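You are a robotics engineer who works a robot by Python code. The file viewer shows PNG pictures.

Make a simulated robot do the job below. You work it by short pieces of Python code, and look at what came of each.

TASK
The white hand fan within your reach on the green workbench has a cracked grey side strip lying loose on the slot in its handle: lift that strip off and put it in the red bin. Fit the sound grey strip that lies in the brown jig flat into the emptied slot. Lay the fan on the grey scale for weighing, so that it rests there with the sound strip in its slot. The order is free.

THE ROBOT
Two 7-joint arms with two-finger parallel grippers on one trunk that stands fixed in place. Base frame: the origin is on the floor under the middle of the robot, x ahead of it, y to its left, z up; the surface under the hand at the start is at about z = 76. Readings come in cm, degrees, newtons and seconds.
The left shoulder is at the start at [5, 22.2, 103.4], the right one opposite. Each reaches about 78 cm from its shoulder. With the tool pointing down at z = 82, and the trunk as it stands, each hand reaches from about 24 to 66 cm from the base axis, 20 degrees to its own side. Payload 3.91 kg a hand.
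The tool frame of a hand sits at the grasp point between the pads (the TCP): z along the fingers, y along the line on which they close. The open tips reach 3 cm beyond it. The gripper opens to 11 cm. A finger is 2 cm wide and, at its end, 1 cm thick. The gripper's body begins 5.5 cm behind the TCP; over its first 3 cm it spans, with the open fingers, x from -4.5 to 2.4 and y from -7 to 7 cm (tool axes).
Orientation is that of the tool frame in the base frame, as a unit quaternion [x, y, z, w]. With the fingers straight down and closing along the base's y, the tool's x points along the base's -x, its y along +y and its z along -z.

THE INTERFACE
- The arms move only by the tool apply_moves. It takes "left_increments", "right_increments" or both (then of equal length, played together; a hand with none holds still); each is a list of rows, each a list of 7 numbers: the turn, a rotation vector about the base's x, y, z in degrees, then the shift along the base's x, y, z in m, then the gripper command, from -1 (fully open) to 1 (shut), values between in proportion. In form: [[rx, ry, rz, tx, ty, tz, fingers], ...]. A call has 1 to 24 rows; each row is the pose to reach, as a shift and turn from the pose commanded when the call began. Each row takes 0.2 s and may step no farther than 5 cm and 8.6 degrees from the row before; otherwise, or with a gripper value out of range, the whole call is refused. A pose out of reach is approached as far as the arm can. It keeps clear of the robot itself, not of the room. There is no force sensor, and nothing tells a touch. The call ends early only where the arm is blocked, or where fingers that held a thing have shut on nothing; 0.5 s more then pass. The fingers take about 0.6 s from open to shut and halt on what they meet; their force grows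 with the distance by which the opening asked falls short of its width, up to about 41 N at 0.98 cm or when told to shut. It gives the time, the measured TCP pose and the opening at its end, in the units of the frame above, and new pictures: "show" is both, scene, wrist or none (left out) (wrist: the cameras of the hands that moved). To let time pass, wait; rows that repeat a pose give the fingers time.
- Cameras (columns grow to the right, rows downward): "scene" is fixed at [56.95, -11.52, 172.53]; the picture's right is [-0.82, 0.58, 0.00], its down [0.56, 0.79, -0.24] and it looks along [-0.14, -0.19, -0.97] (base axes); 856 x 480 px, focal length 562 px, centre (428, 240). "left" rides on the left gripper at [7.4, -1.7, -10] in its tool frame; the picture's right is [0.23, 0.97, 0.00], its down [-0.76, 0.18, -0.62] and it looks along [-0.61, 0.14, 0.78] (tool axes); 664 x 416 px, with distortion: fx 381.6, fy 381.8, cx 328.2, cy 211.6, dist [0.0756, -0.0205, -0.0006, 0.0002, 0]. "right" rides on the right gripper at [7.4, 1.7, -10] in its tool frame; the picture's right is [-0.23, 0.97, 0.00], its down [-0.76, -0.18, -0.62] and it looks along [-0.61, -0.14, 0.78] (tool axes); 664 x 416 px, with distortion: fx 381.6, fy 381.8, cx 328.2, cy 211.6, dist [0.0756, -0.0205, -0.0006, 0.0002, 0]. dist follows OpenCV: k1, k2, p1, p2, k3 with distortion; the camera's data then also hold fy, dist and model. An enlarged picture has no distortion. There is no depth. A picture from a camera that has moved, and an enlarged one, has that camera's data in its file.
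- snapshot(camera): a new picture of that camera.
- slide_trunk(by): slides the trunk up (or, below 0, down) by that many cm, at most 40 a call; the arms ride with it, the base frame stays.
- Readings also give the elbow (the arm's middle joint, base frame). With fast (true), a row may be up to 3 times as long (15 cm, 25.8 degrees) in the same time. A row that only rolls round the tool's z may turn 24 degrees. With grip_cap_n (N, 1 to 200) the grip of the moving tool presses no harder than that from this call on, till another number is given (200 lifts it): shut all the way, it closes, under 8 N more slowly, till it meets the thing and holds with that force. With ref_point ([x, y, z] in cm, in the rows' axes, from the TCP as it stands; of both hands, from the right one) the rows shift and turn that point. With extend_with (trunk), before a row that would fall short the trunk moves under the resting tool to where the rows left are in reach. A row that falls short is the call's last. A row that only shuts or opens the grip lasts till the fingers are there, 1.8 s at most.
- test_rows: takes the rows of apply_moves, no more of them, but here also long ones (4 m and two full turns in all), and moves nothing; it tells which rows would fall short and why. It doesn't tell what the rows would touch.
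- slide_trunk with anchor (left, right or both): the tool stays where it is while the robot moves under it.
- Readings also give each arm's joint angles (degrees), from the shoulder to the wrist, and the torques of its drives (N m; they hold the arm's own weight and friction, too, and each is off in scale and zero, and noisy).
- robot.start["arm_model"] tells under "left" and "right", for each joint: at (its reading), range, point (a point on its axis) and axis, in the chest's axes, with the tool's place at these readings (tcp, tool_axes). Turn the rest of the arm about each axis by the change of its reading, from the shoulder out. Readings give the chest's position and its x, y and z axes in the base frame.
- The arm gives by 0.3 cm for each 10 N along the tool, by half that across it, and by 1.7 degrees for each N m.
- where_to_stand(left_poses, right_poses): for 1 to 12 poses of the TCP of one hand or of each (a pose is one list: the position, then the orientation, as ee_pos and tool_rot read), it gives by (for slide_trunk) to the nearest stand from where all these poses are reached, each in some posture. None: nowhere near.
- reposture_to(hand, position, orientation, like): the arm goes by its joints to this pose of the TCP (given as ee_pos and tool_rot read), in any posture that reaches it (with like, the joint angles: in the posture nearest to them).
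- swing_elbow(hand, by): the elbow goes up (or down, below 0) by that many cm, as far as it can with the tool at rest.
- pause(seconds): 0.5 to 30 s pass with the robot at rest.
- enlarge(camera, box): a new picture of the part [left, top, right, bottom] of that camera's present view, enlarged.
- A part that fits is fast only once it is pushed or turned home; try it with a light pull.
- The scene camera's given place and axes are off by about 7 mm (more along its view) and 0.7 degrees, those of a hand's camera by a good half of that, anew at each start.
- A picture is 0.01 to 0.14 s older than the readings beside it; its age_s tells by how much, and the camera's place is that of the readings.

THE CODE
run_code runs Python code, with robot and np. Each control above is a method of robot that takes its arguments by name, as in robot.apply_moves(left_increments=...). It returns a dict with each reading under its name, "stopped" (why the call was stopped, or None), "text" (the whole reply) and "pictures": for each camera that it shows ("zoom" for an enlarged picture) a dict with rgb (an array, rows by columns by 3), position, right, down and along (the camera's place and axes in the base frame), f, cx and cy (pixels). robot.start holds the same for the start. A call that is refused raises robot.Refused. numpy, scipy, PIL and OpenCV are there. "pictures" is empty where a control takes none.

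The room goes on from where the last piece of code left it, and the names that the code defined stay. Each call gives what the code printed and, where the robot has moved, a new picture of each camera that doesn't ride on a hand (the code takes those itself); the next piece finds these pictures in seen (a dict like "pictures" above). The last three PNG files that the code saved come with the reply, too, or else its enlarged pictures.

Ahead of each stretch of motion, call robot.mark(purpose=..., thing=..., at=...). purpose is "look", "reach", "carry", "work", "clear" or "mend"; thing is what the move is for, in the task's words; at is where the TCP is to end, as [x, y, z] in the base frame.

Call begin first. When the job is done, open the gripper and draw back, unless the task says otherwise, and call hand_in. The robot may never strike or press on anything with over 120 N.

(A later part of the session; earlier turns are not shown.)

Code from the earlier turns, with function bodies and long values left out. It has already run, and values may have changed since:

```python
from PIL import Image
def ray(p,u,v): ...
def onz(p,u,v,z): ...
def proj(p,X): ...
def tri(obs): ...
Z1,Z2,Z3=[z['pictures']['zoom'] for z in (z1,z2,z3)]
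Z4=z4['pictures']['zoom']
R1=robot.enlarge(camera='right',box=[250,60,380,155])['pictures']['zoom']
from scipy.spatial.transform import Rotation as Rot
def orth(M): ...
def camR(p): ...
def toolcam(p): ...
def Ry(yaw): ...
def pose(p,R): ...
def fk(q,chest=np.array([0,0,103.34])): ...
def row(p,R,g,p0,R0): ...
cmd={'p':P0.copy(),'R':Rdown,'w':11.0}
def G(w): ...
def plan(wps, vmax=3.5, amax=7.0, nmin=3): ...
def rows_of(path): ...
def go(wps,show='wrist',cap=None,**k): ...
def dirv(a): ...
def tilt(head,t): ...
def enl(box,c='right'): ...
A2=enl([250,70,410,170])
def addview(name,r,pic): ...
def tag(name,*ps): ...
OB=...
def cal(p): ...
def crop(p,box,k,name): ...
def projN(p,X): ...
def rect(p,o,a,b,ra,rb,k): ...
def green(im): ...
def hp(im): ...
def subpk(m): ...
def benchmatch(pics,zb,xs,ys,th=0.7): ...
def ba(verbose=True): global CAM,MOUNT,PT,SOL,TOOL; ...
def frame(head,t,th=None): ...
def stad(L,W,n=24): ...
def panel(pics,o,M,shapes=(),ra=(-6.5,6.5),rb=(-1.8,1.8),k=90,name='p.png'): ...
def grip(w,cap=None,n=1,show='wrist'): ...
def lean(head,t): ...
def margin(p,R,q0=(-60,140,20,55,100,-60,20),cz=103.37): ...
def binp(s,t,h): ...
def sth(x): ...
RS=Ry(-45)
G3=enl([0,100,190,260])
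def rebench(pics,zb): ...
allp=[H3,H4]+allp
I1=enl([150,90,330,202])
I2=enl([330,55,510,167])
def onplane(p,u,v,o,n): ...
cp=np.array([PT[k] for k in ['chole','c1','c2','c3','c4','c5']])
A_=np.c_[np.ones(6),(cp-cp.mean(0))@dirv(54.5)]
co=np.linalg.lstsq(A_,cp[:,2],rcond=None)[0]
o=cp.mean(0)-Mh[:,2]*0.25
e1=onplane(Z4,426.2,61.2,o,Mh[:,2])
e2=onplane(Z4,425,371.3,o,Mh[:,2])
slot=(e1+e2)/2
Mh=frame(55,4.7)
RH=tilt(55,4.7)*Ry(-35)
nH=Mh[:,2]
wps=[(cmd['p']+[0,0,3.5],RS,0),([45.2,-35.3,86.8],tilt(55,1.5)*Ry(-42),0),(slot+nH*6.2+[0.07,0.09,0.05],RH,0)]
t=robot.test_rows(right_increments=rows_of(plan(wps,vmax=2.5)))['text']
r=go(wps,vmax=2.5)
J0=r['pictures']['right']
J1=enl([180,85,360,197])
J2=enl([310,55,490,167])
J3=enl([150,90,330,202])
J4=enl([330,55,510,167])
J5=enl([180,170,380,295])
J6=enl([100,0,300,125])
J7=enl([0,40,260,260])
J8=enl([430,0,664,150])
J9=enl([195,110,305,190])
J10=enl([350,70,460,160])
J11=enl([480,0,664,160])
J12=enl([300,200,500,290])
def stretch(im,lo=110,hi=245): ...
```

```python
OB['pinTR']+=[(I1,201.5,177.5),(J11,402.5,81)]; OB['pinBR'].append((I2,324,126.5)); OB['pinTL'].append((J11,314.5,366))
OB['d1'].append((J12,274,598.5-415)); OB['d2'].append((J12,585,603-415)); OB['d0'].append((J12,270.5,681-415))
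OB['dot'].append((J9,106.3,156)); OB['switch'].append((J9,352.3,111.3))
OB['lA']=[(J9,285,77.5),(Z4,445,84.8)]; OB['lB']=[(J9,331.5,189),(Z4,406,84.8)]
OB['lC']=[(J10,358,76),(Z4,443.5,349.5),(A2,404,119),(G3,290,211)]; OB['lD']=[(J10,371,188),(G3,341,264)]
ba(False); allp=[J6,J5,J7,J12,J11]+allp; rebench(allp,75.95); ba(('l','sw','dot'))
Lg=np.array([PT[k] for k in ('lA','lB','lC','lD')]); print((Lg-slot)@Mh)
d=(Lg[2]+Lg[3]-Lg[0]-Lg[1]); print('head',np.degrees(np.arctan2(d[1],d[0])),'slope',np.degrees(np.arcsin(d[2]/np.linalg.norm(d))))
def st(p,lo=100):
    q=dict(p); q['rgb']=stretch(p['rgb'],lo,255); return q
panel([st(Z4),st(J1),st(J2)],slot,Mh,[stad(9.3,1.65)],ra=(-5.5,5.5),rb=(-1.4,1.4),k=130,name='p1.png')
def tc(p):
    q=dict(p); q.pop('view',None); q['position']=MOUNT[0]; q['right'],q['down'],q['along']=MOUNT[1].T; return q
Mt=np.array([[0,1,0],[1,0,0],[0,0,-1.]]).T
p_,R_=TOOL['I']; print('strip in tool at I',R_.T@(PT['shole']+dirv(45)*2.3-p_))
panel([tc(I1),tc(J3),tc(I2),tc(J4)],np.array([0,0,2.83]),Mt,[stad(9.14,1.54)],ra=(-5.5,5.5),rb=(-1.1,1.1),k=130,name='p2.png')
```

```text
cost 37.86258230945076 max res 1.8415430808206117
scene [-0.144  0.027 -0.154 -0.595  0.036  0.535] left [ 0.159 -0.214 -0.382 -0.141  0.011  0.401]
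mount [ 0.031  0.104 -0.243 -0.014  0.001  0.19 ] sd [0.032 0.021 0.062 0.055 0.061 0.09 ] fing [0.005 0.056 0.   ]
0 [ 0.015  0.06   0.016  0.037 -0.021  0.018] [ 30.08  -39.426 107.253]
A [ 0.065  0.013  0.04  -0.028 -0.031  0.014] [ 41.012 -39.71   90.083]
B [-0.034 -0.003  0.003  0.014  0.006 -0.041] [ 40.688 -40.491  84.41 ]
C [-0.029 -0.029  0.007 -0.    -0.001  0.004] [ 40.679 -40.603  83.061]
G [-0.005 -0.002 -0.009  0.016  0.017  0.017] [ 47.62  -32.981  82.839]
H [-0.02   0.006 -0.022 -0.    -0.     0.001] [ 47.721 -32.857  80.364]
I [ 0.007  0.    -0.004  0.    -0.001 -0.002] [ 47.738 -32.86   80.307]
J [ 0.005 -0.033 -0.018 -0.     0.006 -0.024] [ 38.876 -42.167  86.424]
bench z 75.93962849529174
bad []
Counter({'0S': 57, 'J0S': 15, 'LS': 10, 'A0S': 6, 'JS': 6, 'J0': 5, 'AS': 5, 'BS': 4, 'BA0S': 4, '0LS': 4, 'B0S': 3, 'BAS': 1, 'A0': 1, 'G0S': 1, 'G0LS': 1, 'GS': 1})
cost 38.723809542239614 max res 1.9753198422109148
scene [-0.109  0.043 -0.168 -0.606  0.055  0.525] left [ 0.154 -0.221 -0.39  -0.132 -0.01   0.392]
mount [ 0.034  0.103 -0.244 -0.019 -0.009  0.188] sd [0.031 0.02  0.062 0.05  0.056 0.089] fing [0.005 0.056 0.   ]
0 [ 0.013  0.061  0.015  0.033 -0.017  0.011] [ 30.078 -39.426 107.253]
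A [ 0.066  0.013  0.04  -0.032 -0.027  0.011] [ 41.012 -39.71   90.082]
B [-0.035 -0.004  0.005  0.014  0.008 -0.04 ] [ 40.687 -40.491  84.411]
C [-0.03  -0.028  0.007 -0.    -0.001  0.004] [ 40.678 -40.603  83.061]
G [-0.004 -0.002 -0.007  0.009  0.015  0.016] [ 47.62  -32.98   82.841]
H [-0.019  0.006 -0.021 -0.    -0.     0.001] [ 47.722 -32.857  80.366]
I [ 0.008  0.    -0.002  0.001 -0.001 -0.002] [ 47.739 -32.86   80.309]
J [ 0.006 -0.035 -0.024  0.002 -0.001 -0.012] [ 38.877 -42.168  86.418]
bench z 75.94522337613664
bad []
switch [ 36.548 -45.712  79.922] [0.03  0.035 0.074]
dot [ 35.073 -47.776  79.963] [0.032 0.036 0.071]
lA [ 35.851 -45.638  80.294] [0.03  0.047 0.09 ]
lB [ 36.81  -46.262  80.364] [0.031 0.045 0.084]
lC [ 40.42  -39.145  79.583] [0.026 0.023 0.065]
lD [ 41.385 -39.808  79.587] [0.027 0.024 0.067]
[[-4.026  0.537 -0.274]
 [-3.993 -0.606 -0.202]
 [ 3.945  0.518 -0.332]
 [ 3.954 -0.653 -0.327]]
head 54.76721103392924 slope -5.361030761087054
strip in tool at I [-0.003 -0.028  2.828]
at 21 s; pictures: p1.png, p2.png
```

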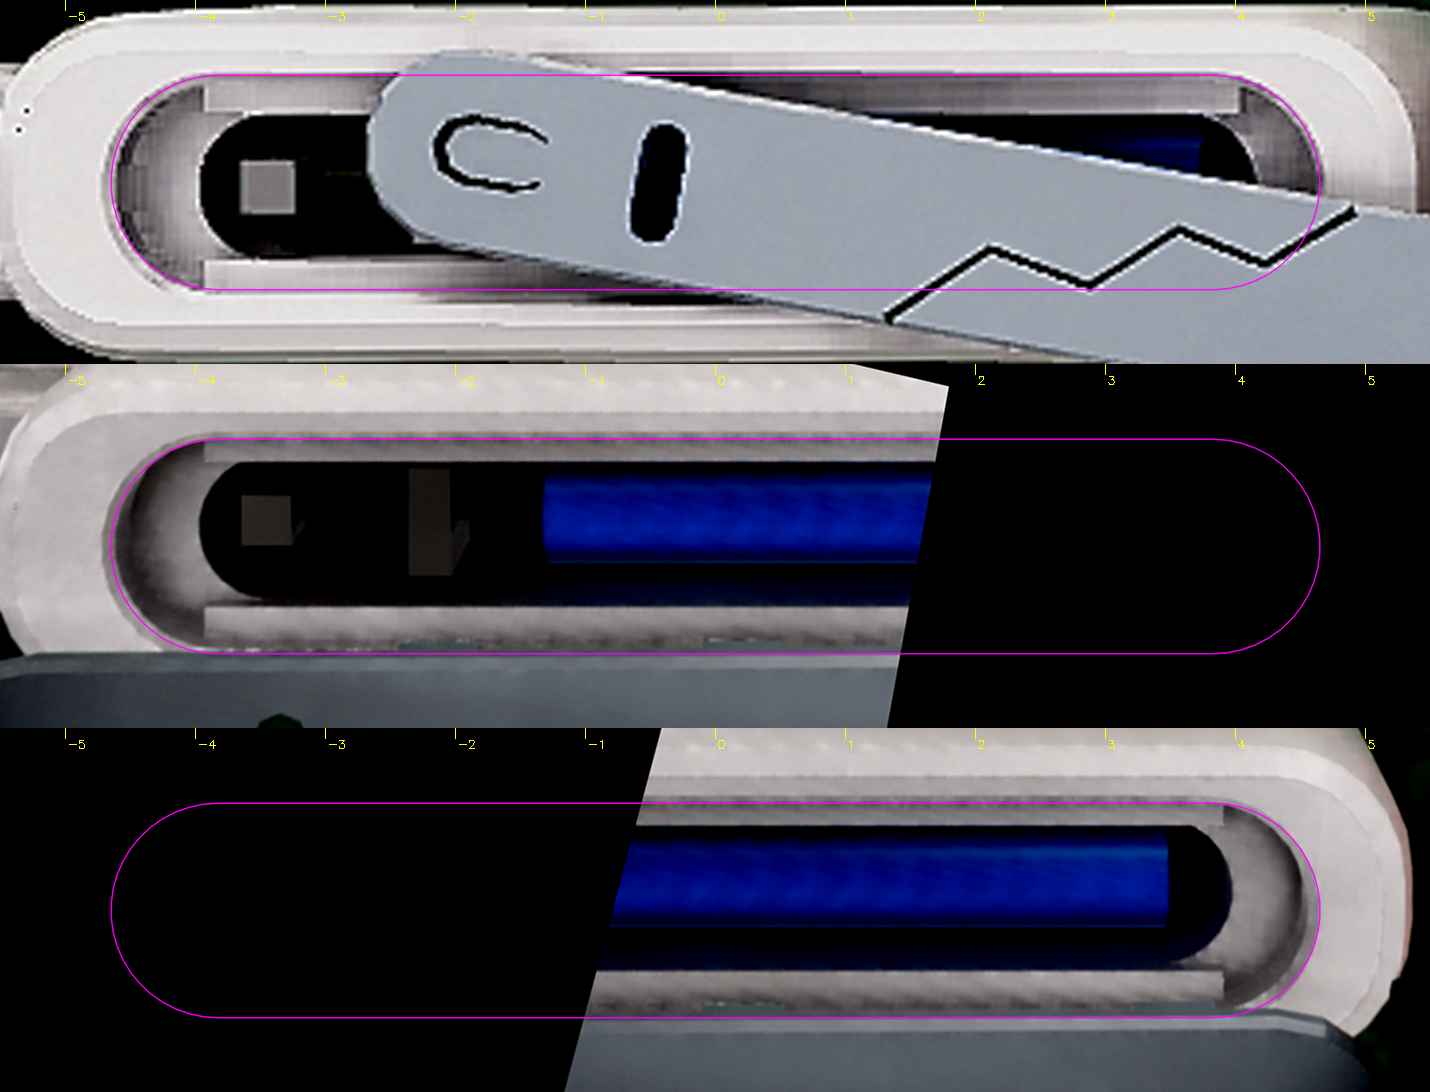

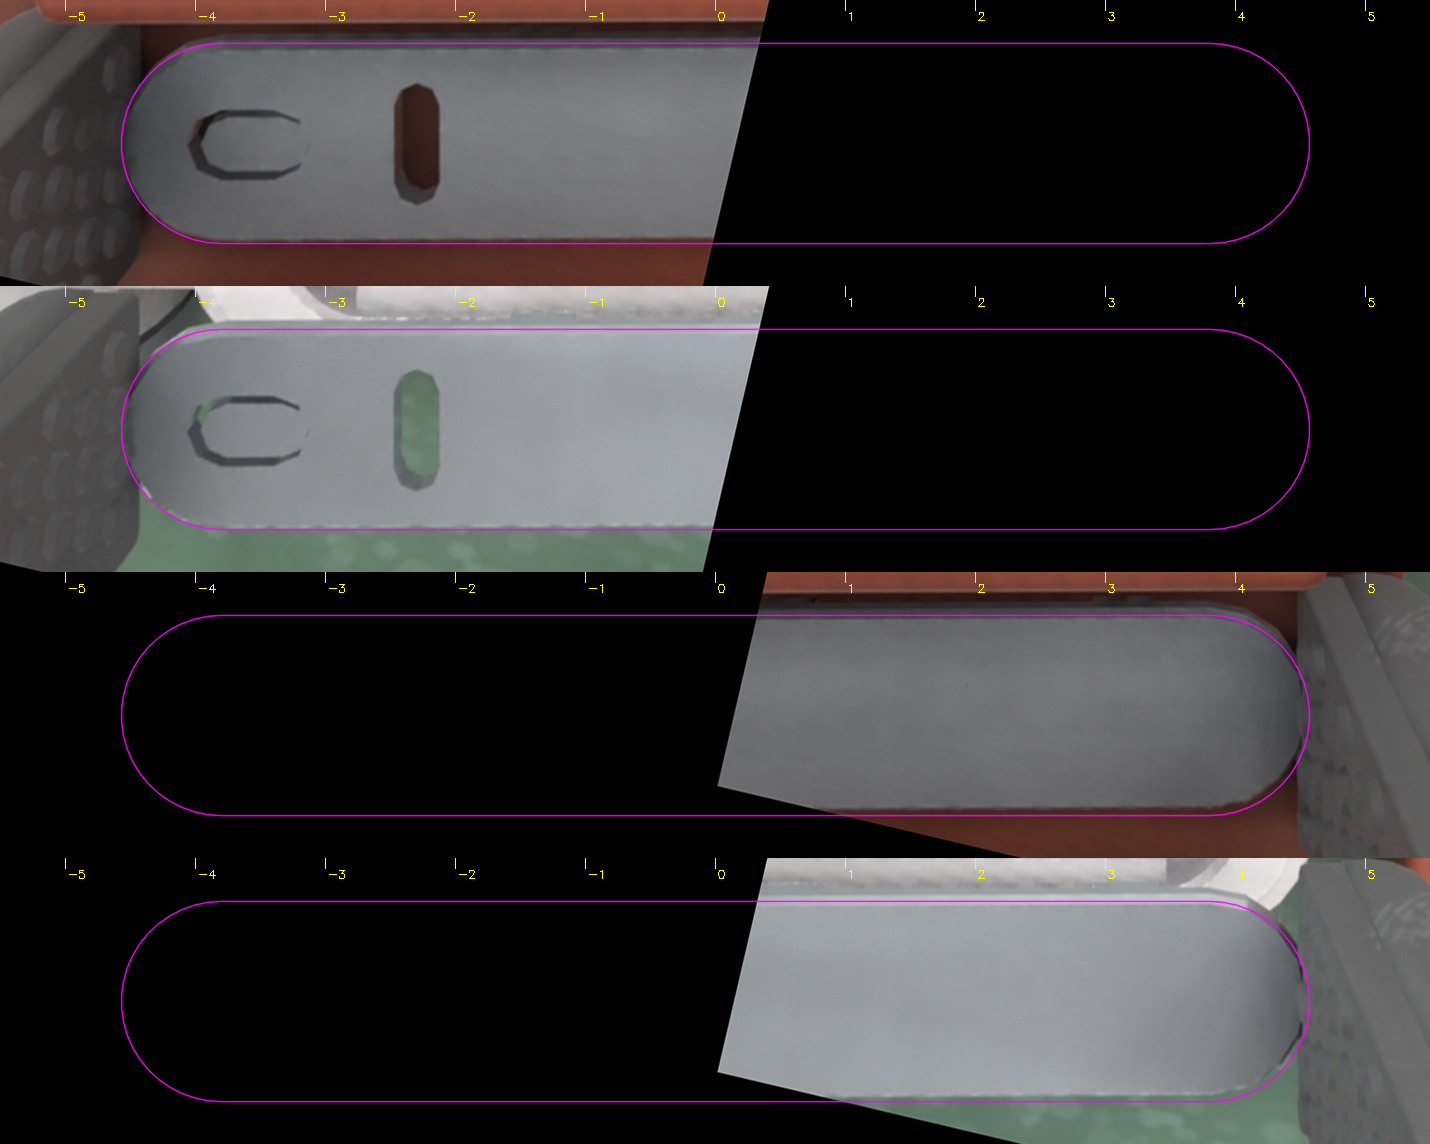

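```python
slot2=slot+Mh@[-0.03,-0.045,-0.05]; ref=np.mean([PT[k] for k in ('lA','lB','lC','lD','dot','switch')],0); off=slot2-ref
def state(v):
    global slot2
    slot2=np.mean([PT[k] for k in ('lA','lB','lC','lD','dot','switch')],0)+off
    p_,R_=TOOL[v]; E=[(p_+R_@x-slot2)@Mh for x in ([-0.015,-4.57,2.81],[0.003,0,2.83],[0.022,4.57,2.85])]
    print('strip top in slot frame',*E,'rot err',Mh.T@(Rot.from_matrix(R_)*RH.inv()).as_rotvec(degrees=True)); return np.array(E)
E=state('J')
dyaw=-np.degrees((E[2,1]-E[0,1])/9.14); dp=np.degrees((E[2,2]-E[0,2])/9.14); print(dyaw,dp)
RH2=Rot.from_rotvec(np.radians(Mh@[0,0,dyaw]))*RH
r=go([(cmd['p']+Mh@(np.array([0,0,0.6])-E[1]),RH2,0)],vmax=1.0); rK=r
K0=r['pictures']['right']; K1=enl([150,90,330,202]); K2=enl([330,55,510,167]); K3=enl([480,20,664,210]); K4=enl([100,0,300,125]); K5=enl([200,180,400,305]); K6=enl([280,0,480,125])
addview('K',r,K0); tag('K',K0,K1,K2,K3,K4,K5,K6)
for n in ('K1','K2','K3'): Image.fromarray(globals()[n]['rgb']).save(n+'.png')
```

```text
strip top in slot frame [-4.514  0.081  3.458] [0.056 0.1   3.424] [4.626 0.119 3.39 ] rot err [0.074 0.173 0.008]
-0.23993065678227832 -0.4235724398719593
rows 6 stopped None t 22.2 cmd [ 38.883 -42.427  83.656] read [38.92, -42.43, 83.62] rot err [-0.28   0.191  0.293] w 8.93
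 q [-33.1, 109.6, 39.4, 99.3, 104.3, -96.1, 56.1] tau [5.88, 7.06, 7.65, -1.69, 0.02, -0.03, -0.04] chest [-0.08, -0.02, 92.44] elbow [12.22, -50.03, 100.94]
K read [38.92, -42.43, 83.62] fk [ 38.897 -42.483  83.547] cam [ 38.974 -42.35   83.703]
at 22 s; pictures: scene, K1.png, K2.png, K3.png
```

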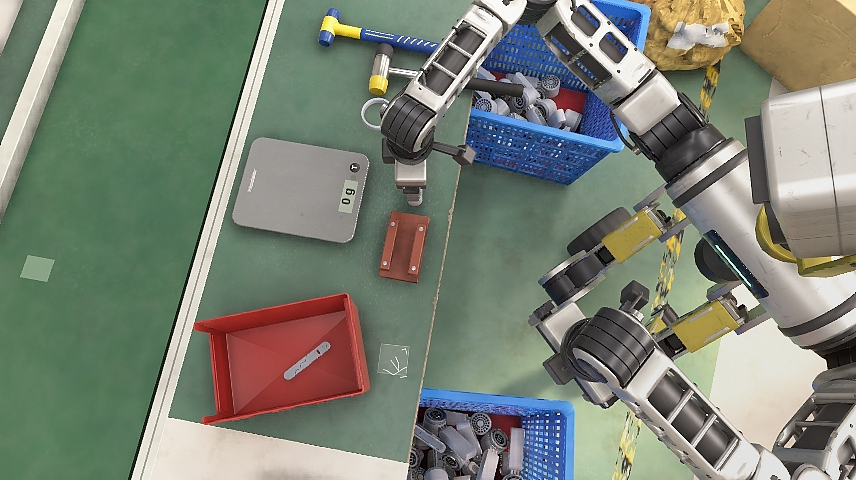

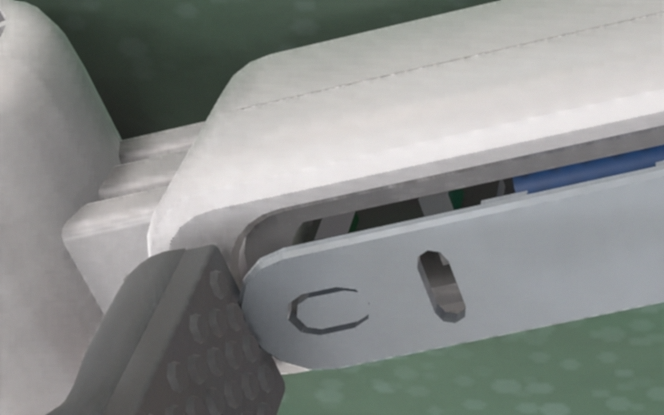

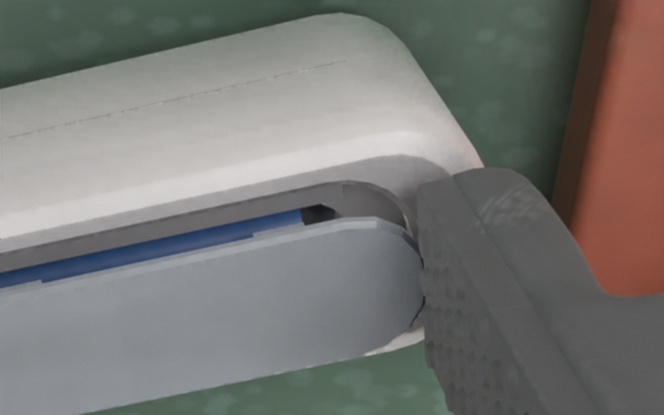

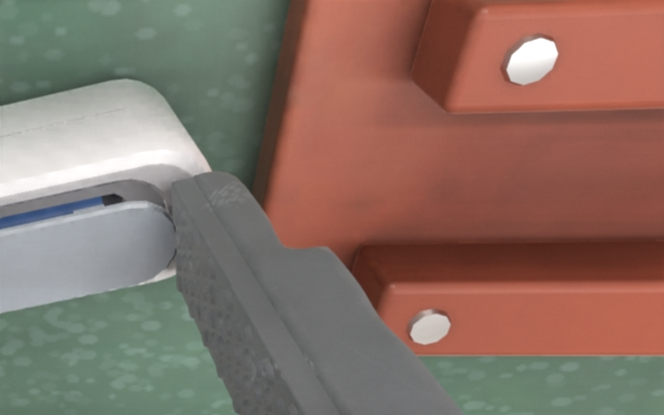

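```python
OB['pinTR'].append((K3,532,60.5)); OB['pinTL'].append((K3,430.5,329)); OB['lC'].append((K2,342,196.5))
ba(False); allp=[K4,K5,K6,K3,K2]+allp; rebench(allp,75.95); ba(False); E=state('K')
panel([st(J1,60),st(K1,60),st(J2,60),st(K2,60)],slot2,Mh,[stad(9.38,1.78)],ra=(-5.5,5.5),rb=(-1.3,1.1),k=130,name='p1.png')
```

```text
cost 39.51445488247144 max res 1.9742576383150674
scene [-0.11   0.042 -0.183 -0.607  0.053  0.514] left [ 0.159 -0.222 -0.398 -0.131 -0.011  0.382]
mount [ 0.028  0.105 -0.237 -0.017 -0.005  0.202] sd [0.03  0.02  0.06  0.05  0.056 0.088] fing [0.004 0.054 0.   ]
0 [ 0.011  0.067  0.016  0.035 -0.017  0.013] [ 30.077 -39.42  107.253]
A [ 0.063  0.016  0.041 -0.031 -0.026  0.014] [ 41.009 -39.708  90.084]
B [-0.038 -0.002  0.007  0.016  0.007 -0.04 ] [ 40.684 -40.489  84.413]
C [-0.033 -0.026  0.009  0.    -0.001  0.004] [ 40.676 -40.601  83.062]
G [-0.007  0.003 -0.005  0.008  0.014  0.019] [ 47.617 -32.976  82.843]
H [-0.022  0.01  -0.019 -0.    -0.001 -0.   ] [ 47.719 -32.853  80.368]
I [ 0.004  0.004 -0.     0.001 -0.001 -0.004] [ 47.736 -32.856  80.311]
J [ 0.003 -0.029 -0.022  0.002 -0.003 -0.008] [ 38.874 -42.162  86.419]
K [ 0.02  -0.028 -0.013 -0.001  0.006 -0.013] [ 38.939 -42.467  83.59 ]
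bench z 75.94206393344626
bad []
Counter({'0S': 48, 'LS': 10, 'K0S': 9, 'J0S': 8, 'KJ0S': 7, 'A0S': 5, 'AS': 5, 'KJ0': 4, 'BS': 4, 'KJS': 4, 'BA0S': 4, '0LS': 4, 'KJ': 2, 'B0S': 2, 'JS': 2, 'J0': 1, 'KB0S': 1, 'BAS': 1, 'KA0S': 1, 'A0': 1, 'G0S': 1, 'G0LS': 1, 'GS': 1})
cost 42.270157106916486 max res 1.9168421889604594
scene [-0.105  0.09  -0.208 -0.636  0.062  0.534] left [ 0.162 -0.218 -0.406 -0.145 -0.003  0.391]
mount [ 0.026  0.104 -0.239 -0.016  0.007  0.199] sd [0.03  0.02  0.06  0.048 0.052 0.088] fing [0.005 0.054 0.   ]
0 [ 0.016  0.063  0.015  0.031 -0.025  0.03 ] [ 30.082 -39.424 107.253]
A [ 0.065  0.016  0.043 -0.032 -0.029  0.025] [ 41.011 -39.708  90.085]
B [-0.036 -0.003  0.007  0.011  0.005 -0.029] [ 40.687 -40.49   84.414]
C [-0.03  -0.028  0.009 -0.    -0.001  0.006] [ 40.678 -40.602  83.063]
G [-0.006  0.002 -0.008  0.004  0.007  0.016] [ 47.618 -32.976  82.841]
H [-0.022  0.01  -0.021 -0.001 -0.002 -0.001] [ 47.719 -32.853  80.365]
I [ 0.005  0.004 -0.003  0.001 -0.002 -0.005] [ 47.736 -32.856  80.308]
J [ 0.006 -0.03  -0.022 -0.01  -0.012  0.013] [ 38.877 -42.163  86.419]
K [ 0.005 -0.023 -0.007  0.026  0.022 -0.083] [ 38.924 -42.462  83.596]
bench z 75.94384425311293
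bad []
strip top in slot frame [-4.504 -0.117  0.641] [ 0.065 -0.103  0.598] [ 4.635 -0.088  0.554] rot err [ 0.154  0.296 -0.055]
at 22 s; pictures: p1.png
```

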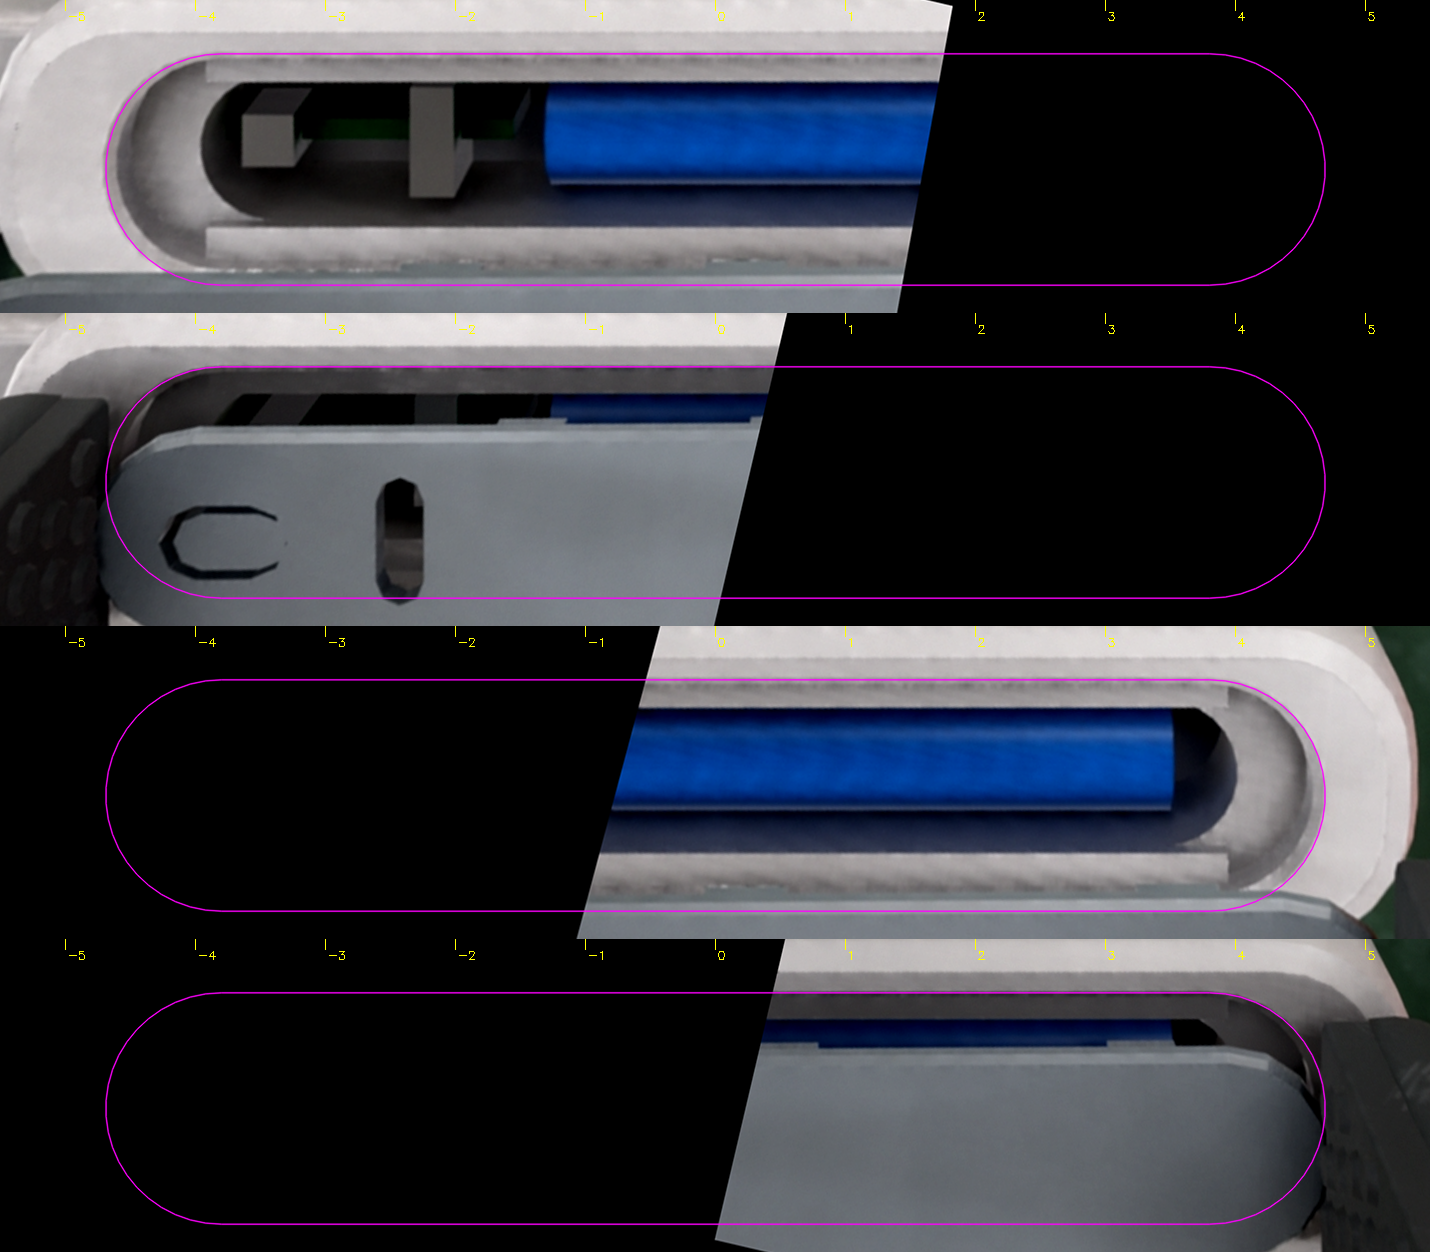

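```python
def nudge(d,rv=(0,0,0),w=0,**k):
    dR=Rot.from_rotvec(np.radians(Mh@np.array(rv,float))); tip=cmd['R'].apply([0,0,2.83])
    return go([(cmd['p']+tip-dR.apply(tip)+Mh@np.array(d,float),dR*cmd['R'],w)],**k)
def look(v,r):
    ps=[r['pictures']['right']]+[enl(b) for b in ([150,90,330,202],[330,55,510,167],[480,20,664,210],[100,0,300,125],[200,180,400,305],[280,0,480,125])]
    addview(v,r,ps[0]); tag(v,*ps); return ps
r=nudge([-0.065,0.10,-0.39],(0,-0.35,-0.1),vmax=1.0); rM=r; M=look('M',r)
for i in (1,2,3): Image.fromarray(M[i]['rgb']).save('M%d.png'%i)
```

```text
rows 3 stopped None t 23.0 cmd [ 38.736 -42.463  83.274] read [38.84, -42.48, 83.28] rot err [ 0.007  0.314 -0.199] w 8.93
 q [-32.8, 108.7, 39.1, 99.9, 103.9, -95.8, 56.6] tau [6.3, 6.37, 7.6, -1.12, 0.01, -0.08, -0.07] chest [-0.09, -0.03, 92.44] elbow [12.04, -49.92, 100.52]
M read [38.84, -42.48, 83.28] fk [ 38.717 -42.555  83.225] cam [ 38.674 -42.502  83.245]
at 23 s; pictures: scene, M1.png, M2.png, M3.png
```

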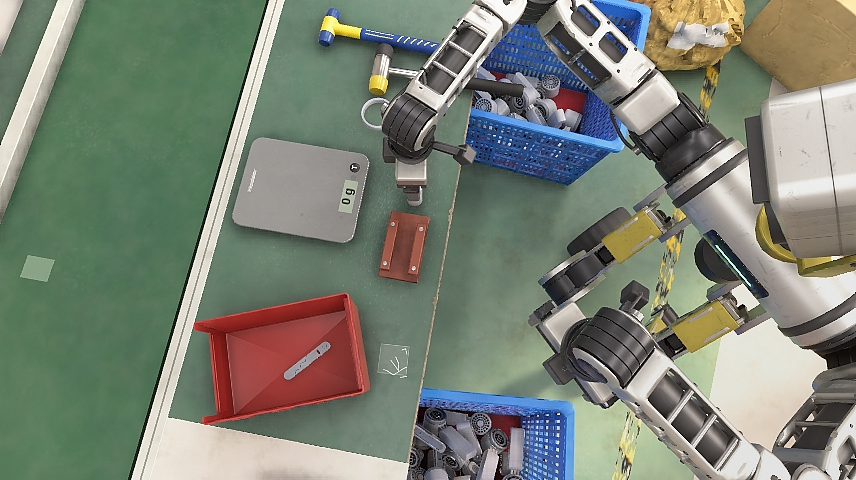

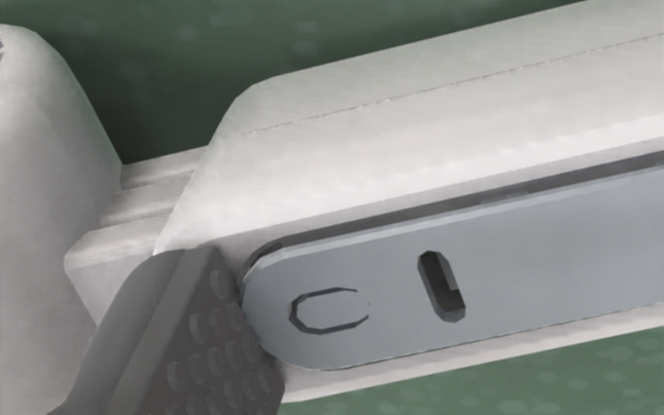

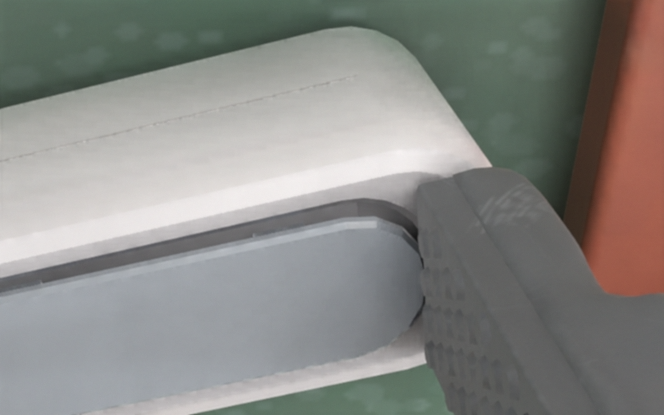

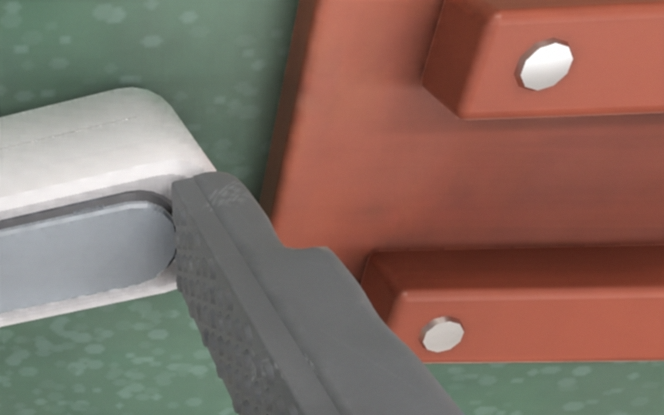

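```python
OB['pinTR'].append((M[3],547,65.5)); OB['pinTL'].append((M[3],443,336))
ba(False); allp=[M[4],M[5],M[6],M[3],M[2]]+allp; rebench(allp,75.95); ba(False); E=state('M')
panel([st(K1,60),st(M[1],60),st(K2,60),st(M[2],60)],slot2,Mh,[stad(9.38,1.78)],ra=(-5.5,5.5),rb=(-1.4,1.4),k=130,name='p1.png')
```

```text
cost 42.50656329164631 max res 1.9148594753756845
scene [-0.104  0.088 -0.213 -0.636  0.062  0.531] left [ 0.163 -0.219 -0.407 -0.143 -0.004  0.389]
mount [ 0.026  0.104 -0.237 -0.016  0.005  0.2  ] sd [0.029 0.02  0.059 0.048 0.052 0.087] fing [0.004 0.054 0.   ]
0 [ 0.016  0.065  0.015  0.032 -0.024  0.028] [ 30.082 -39.422 107.252]
A [ 0.065  0.016  0.044 -0.032 -0.028  0.024] [ 41.011 -39.707  90.086]
B [-0.036 -0.002  0.008  0.01   0.006 -0.03 ] [ 40.687 -40.489  84.414]
C [-0.03  -0.027  0.01  -0.    -0.001  0.006] [ 40.678 -40.601  83.063]
G [-0.007  0.003 -0.007  0.004  0.007  0.015] [ 47.618 -32.975  82.841]
H [-0.022  0.011 -0.021 -0.001 -0.002 -0.001] [ 47.719 -32.852  80.366]
I [ 0.005  0.005 -0.003  0.002 -0.002 -0.005] [ 47.736 -32.856  80.309]
J [ 0.005 -0.028 -0.021 -0.008 -0.011  0.012] [ 38.876 -42.161  86.421]
K [ 0.005 -0.021 -0.006  0.028  0.022 -0.085] [ 38.924 -42.46   83.598]
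M [ 0.002 -0.009 -0.006 -0.005 -0.002  0.008] [ 38.768 -42.522  83.247]
bench z 75.94427295422439
bad []
Counter({'0S': 47, 'MK0S': 10, 'LS': 10, 'J0S': 8, 'A0S': 5, 'AS': 5, 'MKJ0S': 4, 'BS': 4, 'MKJS': 4, 'BA0S': 4, '0LS': 4, 'MKJ0': 3, 'B0S': 2, 'JS': 2, 'KJ0S': 2, 'J0': 1, 'MKJ': 1, 'KJ': 1, 'M0': 1, 'MKB0S': 1, 'KJ0': 1, 'BAS': 1, 'MKA0S': 1, 'A0': 1, 'G0S': 1, 'G0LS': 1, 'GS': 1})
cost 43.707649384898644 max res 1.957603574002242
scene [-0.117  0.082 -0.204 -0.63   0.054  0.537] left [ 0.161 -0.217 -0.407 -0.144 -0.005  0.394]
mount [ 0.025  0.103 -0.238 -0.019  0.007  0.199] sd [0.029 0.02  0.059 0.048 0.05  0.087] fing [0.004 0.054 0.001]
0 [ 0.019  0.063  0.014  0.03  -0.025  0.03 ] [ 30.085 -39.424 107.251]
A [ 0.066  0.016  0.042 -0.032 -0.031  0.026] [ 41.013 -39.708  90.085]
B [-0.034 -0.002  0.006  0.01   0.006 -0.031] [ 40.688 -40.49   84.413]
C [-0.029 -0.028  0.009 -0.    -0.001  0.006] [ 40.679 -40.602  83.063]
G [-0.005  0.004 -0.007  0.002  0.007  0.017] [ 47.619 -32.974  82.841]
H [-0.021  0.012 -0.022 -0.001 -0.003 -0.001] [ 47.72  -32.851  80.365]
I [ 0.006  0.006 -0.004  0.002 -0.002 -0.006] [ 47.737 -32.854  80.308]
J [ 0.008 -0.029 -0.024 -0.012 -0.013  0.012] [ 38.88  -42.162  86.417]
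K [ 0.006 -0.022 -0.007  0.031  0.016 -0.08 ] [ 38.925 -42.462  83.596]
M [-0.012 -0.006  0.006  0.002  0.006  0.   ] [ 38.754 -42.52   83.259]
bench z 75.9411099782564
bad []
strip top in slot frame [-4.599  0.035  0.257] [-0.029  0.008  0.253] [ 4.541 -0.017  0.249] rot err [ 0.207 -0.205 -0.56 ]
at 23 s; pictures: p1.png
```

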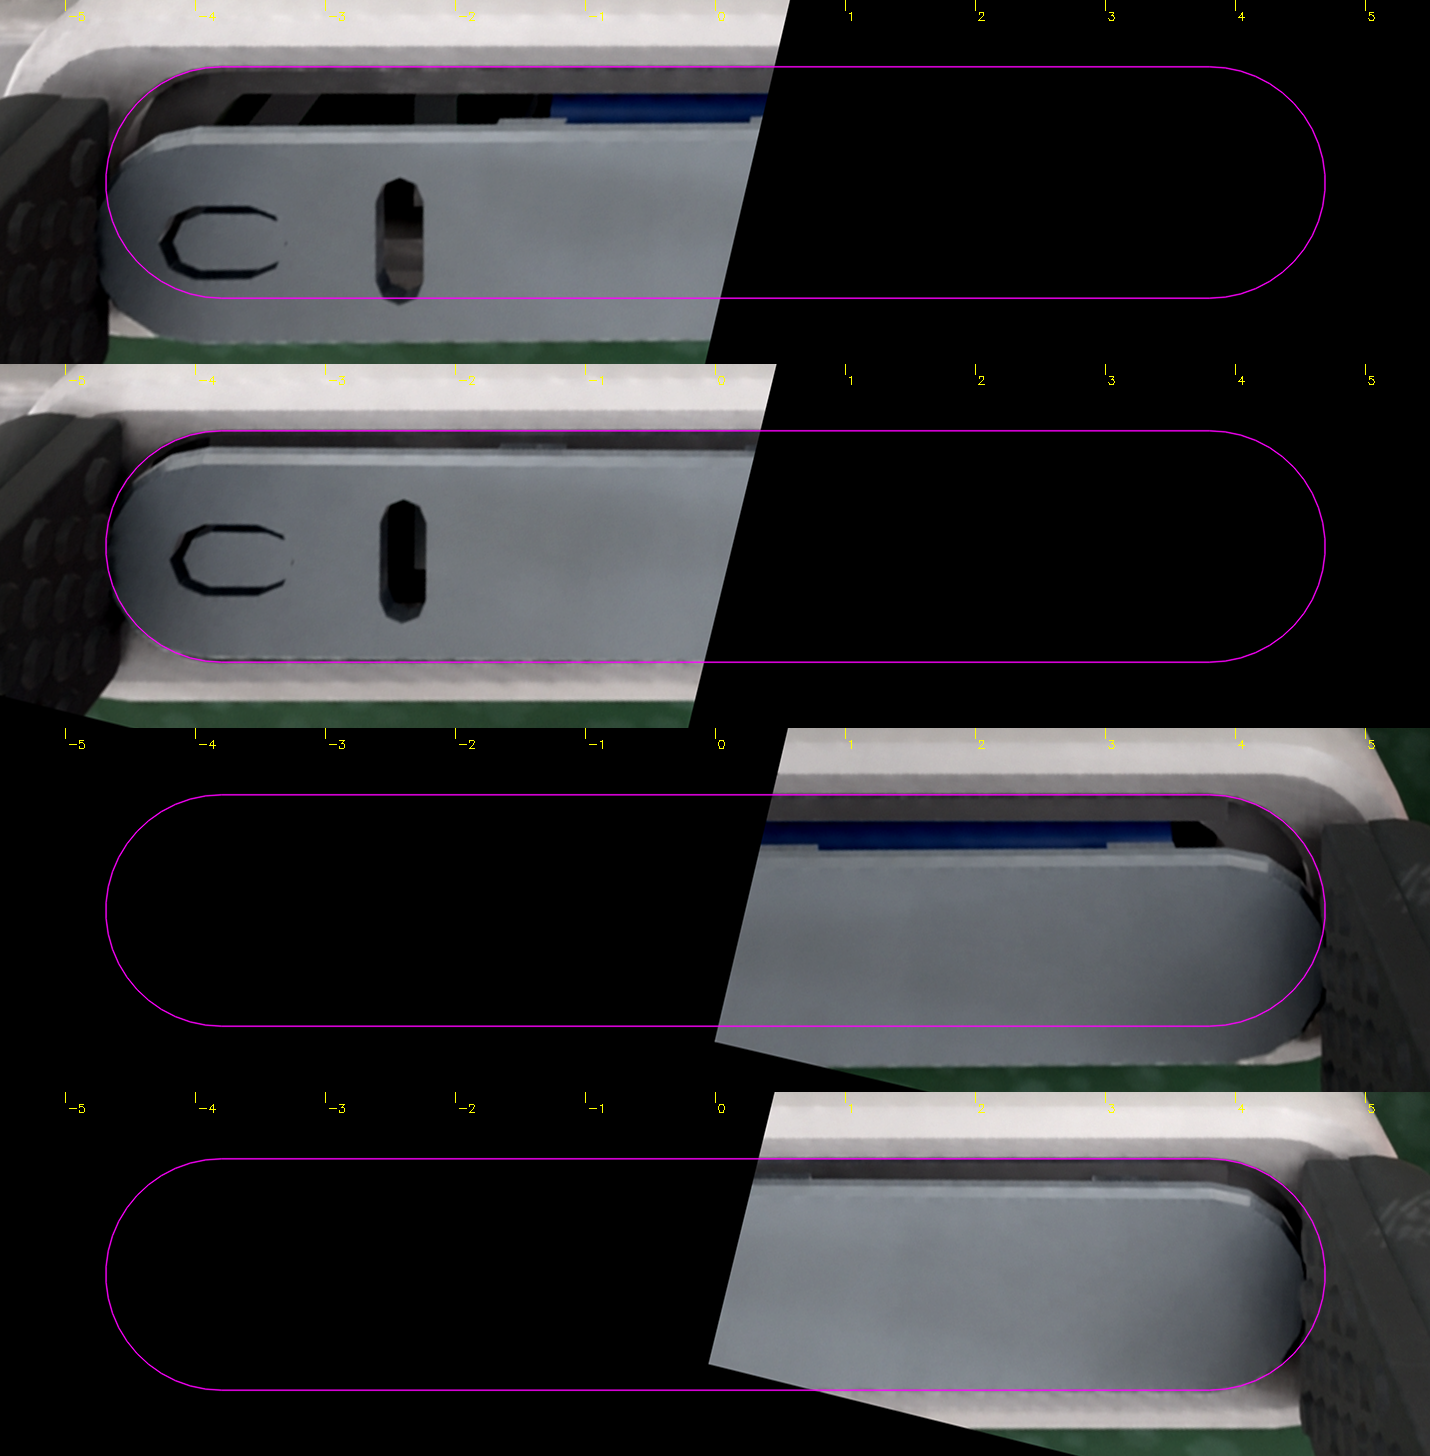

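```python
dR=Rot.from_rotvec(np.radians(Mh@[0,0,0.15])); pn=cmd['p']+Mh@[0.02,0,-0.10]; Rn=dR*cmd['R']
r=robot.apply_moves(right_increments=rows_of([(pn,Rn,0)]),show='none'); cmd['p']=pn; cmd['R']=Rn
print(r['stopped'],r['right_ee_pos'],r['right_grip_width'],r['right_joint torques'])
a=[enl(b)['rgb'] for b in ([150,90,330,202],[330,55,510,167])]
robot.mark(purpose='clear',thing='sound grey strip',at=[float(x) for x in pn])
r=grip(9.7); rN=r; N=look('N',r)
Image.fromarray(np.vstack([np.hstack(a),np.hstack([N[1]['rgb'],N[2]['rgb']])])).save('c1.png'); Image.fromarray(N[3]['rgb']).save('c2.png')
```

```text
None [38.85, -42.48, 83.28] 8.93 [5.31, 5.91, 6.91, -0.84, 0.07, 0.06, 0.03]
grip stopped None t 23.9 read [38.82, -42.46, 83.24] w 9.74 tau [5.56, 6.61, 7.29, -1.29, 0.11, 0.07, -0.04]
N read [38.82, -42.46, 83.24] fk [ 38.74  -42.558  83.245] cam [ 38.666 -42.452  83.26 ]
at 24 s; pictures: scene, c1.png, c2.png
```

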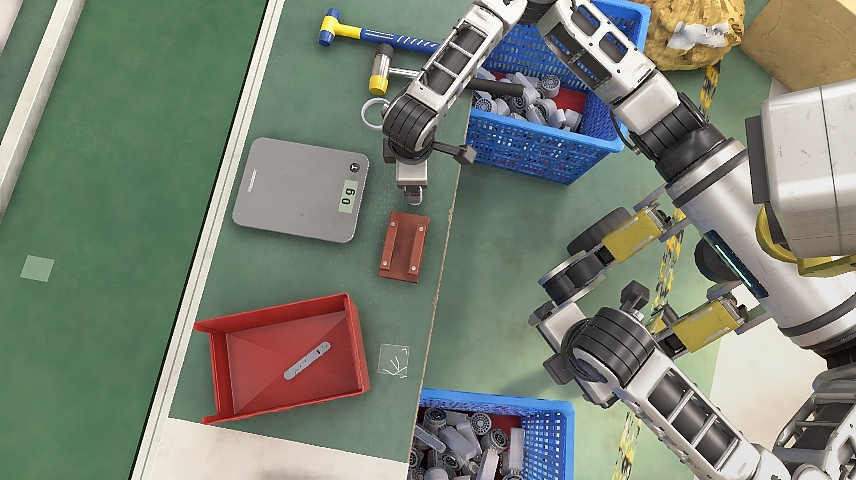

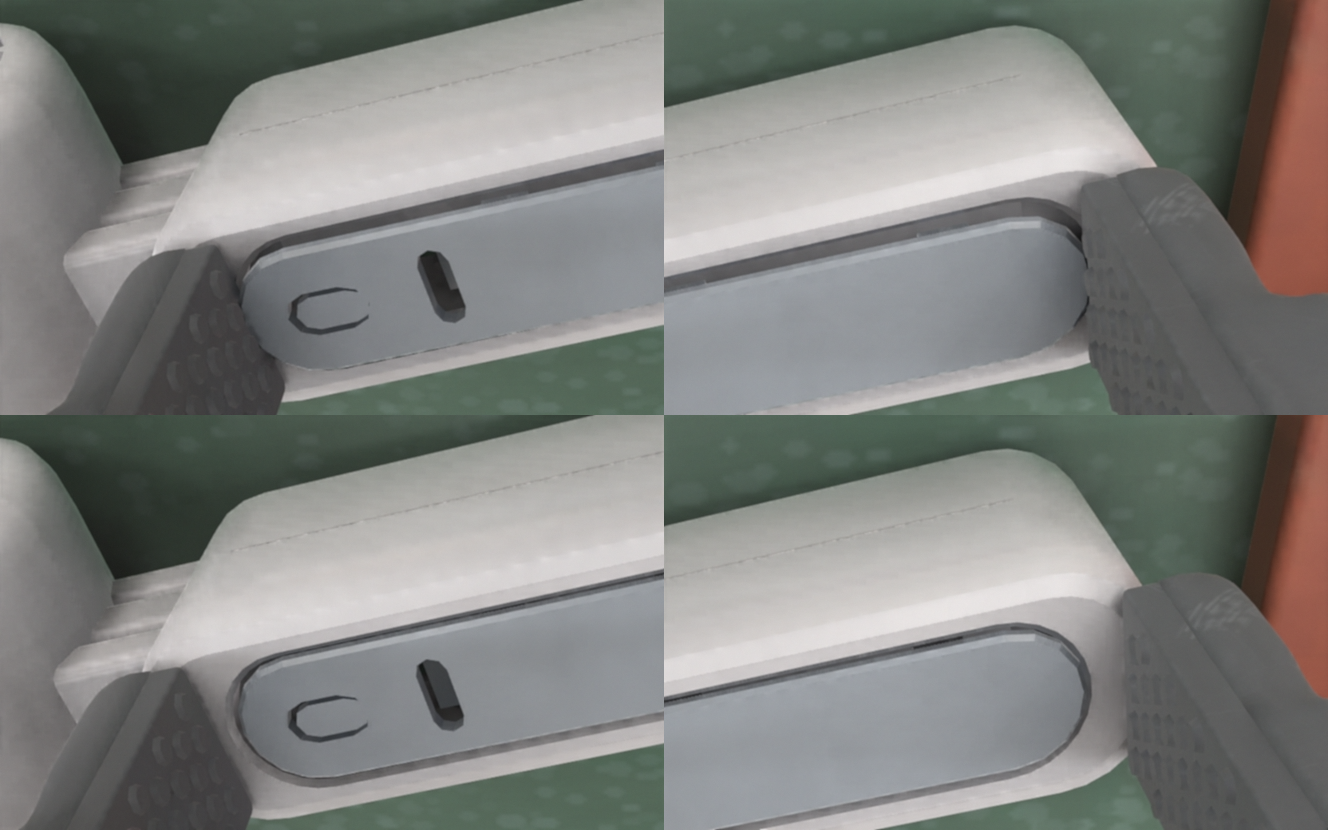

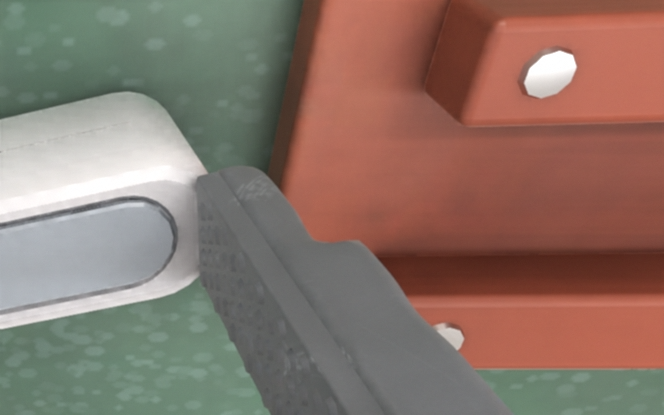

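```python
zs=77.77
Z9=enl([220,125,390,250],'scene'); tag('S',Z9)
dv=PT['d2']-PT['d1']+PT['d3']-PT['d0']; sh=np.degrees(np.arctan2(dv[1],dv[0])); print(sh)
SC=np.mean([onz(cal(Z3),u,v,zs) for u,v in [(238,153),(468,190),(432,368),(190,326)]],0); print(SC)
Msc=frame(sh-90,0)
def fanshape(g,h):
    out=[]
    for poly in ([(-5.6,-1.3),(5.6,-1.3),(5.6,1.3),(-5.6,1.3)],[(-12.4,-2.6),(-6.3,-2.6),(-6.3,2.6),(-12.4,2.6)]):
        out.append(np.array([((g+dirv(h)*(a+3.7)+dirv(h+90)*b-SC)@Msc)[:2] for a,b in poly]))
    return out
g1=SC+Msc@[1.6,-0.2,0]
panel([Z9],SC,Msc,fanshape(g1,10)+fanshape(g1,80),ra=(-13,13),rb=(-11,11),k=30,name='p1.png')
for h in (0,10,20):
    for th in (15,22,30):
        R=tilt(h,4.7)*lean(h,th+4.7); p=g1+[0,0,4.3]
        print(h,th,p,margin(p,R,cz=92.4))
panel([st(N[1],60),st(N[2],60)],slot2,Mh,[],ra=(-5.5,5.5),rb=(-1.4,1.4),k=130,name='p2.png')
```

```text
45.01307354131968
[ 56.484 -52.159  77.77 ]
0 15 [ 57.474 -53.432  82.07 ] (np.float64(3.7), array([-62., 143.,  11.,  31., 160., -70., -28.]), np.float64(0.0))
0 22 [ 57.474 -53.432  82.07 ] (np.float64(11.2), array([-55., 136.,  18.,  46., 149., -59., -23.]), np.float64(0.0))
0 30 [ 57.474 -53.432  82.07 ] (np.float64(17.1), array([-49., 130.,  19.,  57., 143., -48., -20.]), np.float64(0.0))
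10 15 [ 57.474 -53.432  82.07 ] (np.float64(0.4), array([-66., 143.,  12.,  26., 164., -75., -40.]), np.float64(0.0))
10 22 [ 57.474 -53.432  82.07 ] (np.float64(8.5), array([-57., 136.,  17.,  40., 155., -63., -37.]), np.float64(0.0))
10 30 [ 57.474 -53.432  82.07 ] (np.float64(13.9), array([-52., 130.,  21.,  51., 150., -53., -36.]), np.float64(0.0))
20 15 [ 57.474 -53.432  82.07 ] (np.float64(-6.6), array([-73., 144.,  12.,  13., 171., -82., -53.]), np.float64(0.0))
20 22 [ 57.474 -53.432  82.07 ] (np.float64(4.0), array([-62., 137.,  19.,  33., 160., -69., -50.]), np.float64(0.0))
20 30 [ 57.474 -53.432  82.07 ] (np.float64(8.9), array([-57., 130.,  25.,  44., 155., -60., -50.]), np.float64(0.0))
Traceback (most recent call last):
  File "code41", line 18, in <module>
    panel([st(N[1],60),st(N[2],60)],slot2,Mh,[],ra=(-5.5,5.5),rb=(-1.4,1.4),k=130,name='p2.png')
    ~~~~~^^^^^^^^^^^^^^^^^^^^^^^^^^^^^^^^^^^^^^^^^^^^^^^^^^^^^^^^^^^^^^^^^^^^^^^^^^^^^^^^^^^^^^^
  File "code15", line 10, in panel
    im=rect(cal(p) if 'view' in p else p,o,M[:,0],-M[:,1],ra,rb,k).copy()
            ~~~^^^
  File "code12", line 56, in cal
    q=dict(p); c=CAM[p['view']]; q['position']=c[0]; q['right'],q['down'],q['along']=c[1].T; return q
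                 ~~~^^^^^^^^^^^
KeyError: 'N'
at 24 s; pictures: p1.png
```

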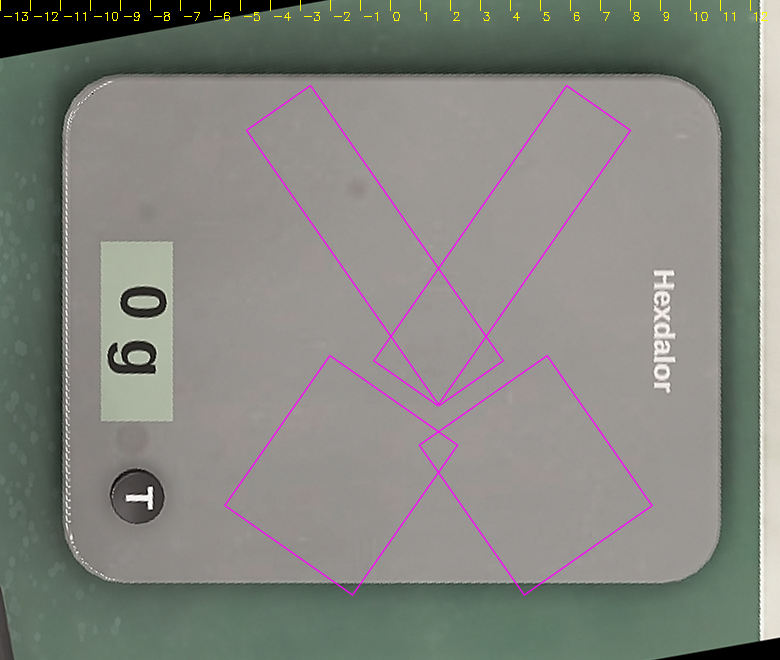

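```python
slot3=slot2+Mh@[-0.1,0,0]; RP=tilt(55,4.7)*Ry(55)
pp=slot3+Mh@[0.3,0,0]
wps=[(cmd['p']+nH*1.3,cmd['R'],9.7),(pp+nH*5.3,tilt(55,4.7)*Ry(10),2),(pp+nH*3.7,RP,0)]
path=plan(wps,vmax=1.5,amax=8.2); print(len(path)); t=robot.test_rows(right_increments=rows_of(path))['text']; print(t)
robot.mark(purpose='reach',thing='sound grey strip in the slot',at=[float(x) for x in pp+nH*3])
r=go(wps,vmax=1.5,amax=8.2); rO=r
O=[r['pictures']['right']]+[enl(b) for b in ([210,0,390,112],[240,80,420,192],[0,60,230,290],[100,0,280,112],[370,0,560,120],[260,165,440,277])]
addview('O',r,O[0]); tag('O',*O)
Image.fromarray(O[0]['rgb']).save('c1.png'); Image.fromarray(np.vstack([np.hstack([O[1]['rgb'],O[3]['rgb']]),np.hstack([O[2]['rgb'],O[6]['rgb']])])).save('c2.png')
```

```text
16
every row is in reach
rows 16 stopped None t 27.6 cmd [ 38.915 -42.28   83.855] read [38.92, -42.39, 83.83] rot err [ 0.119 -0.248 -0.07 ] w 4.63
 q [-34.7, 108.6, 42.7, 99.5, 103.5, -97.5, -33.4] tau [6.29, 5.86, 7.74, -1.22, 0.06, -0.14, -0.05] chest [-0.03, 0.05, 92.31] elbow [12.38, -49.78, 100.26]
O read [38.92, -42.39, 83.83] fk [ 38.876 -42.4    83.827] cam [ 38.81  -42.318  83.821]
at 28 s; pictures: scene, c1.png, c2.png
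```

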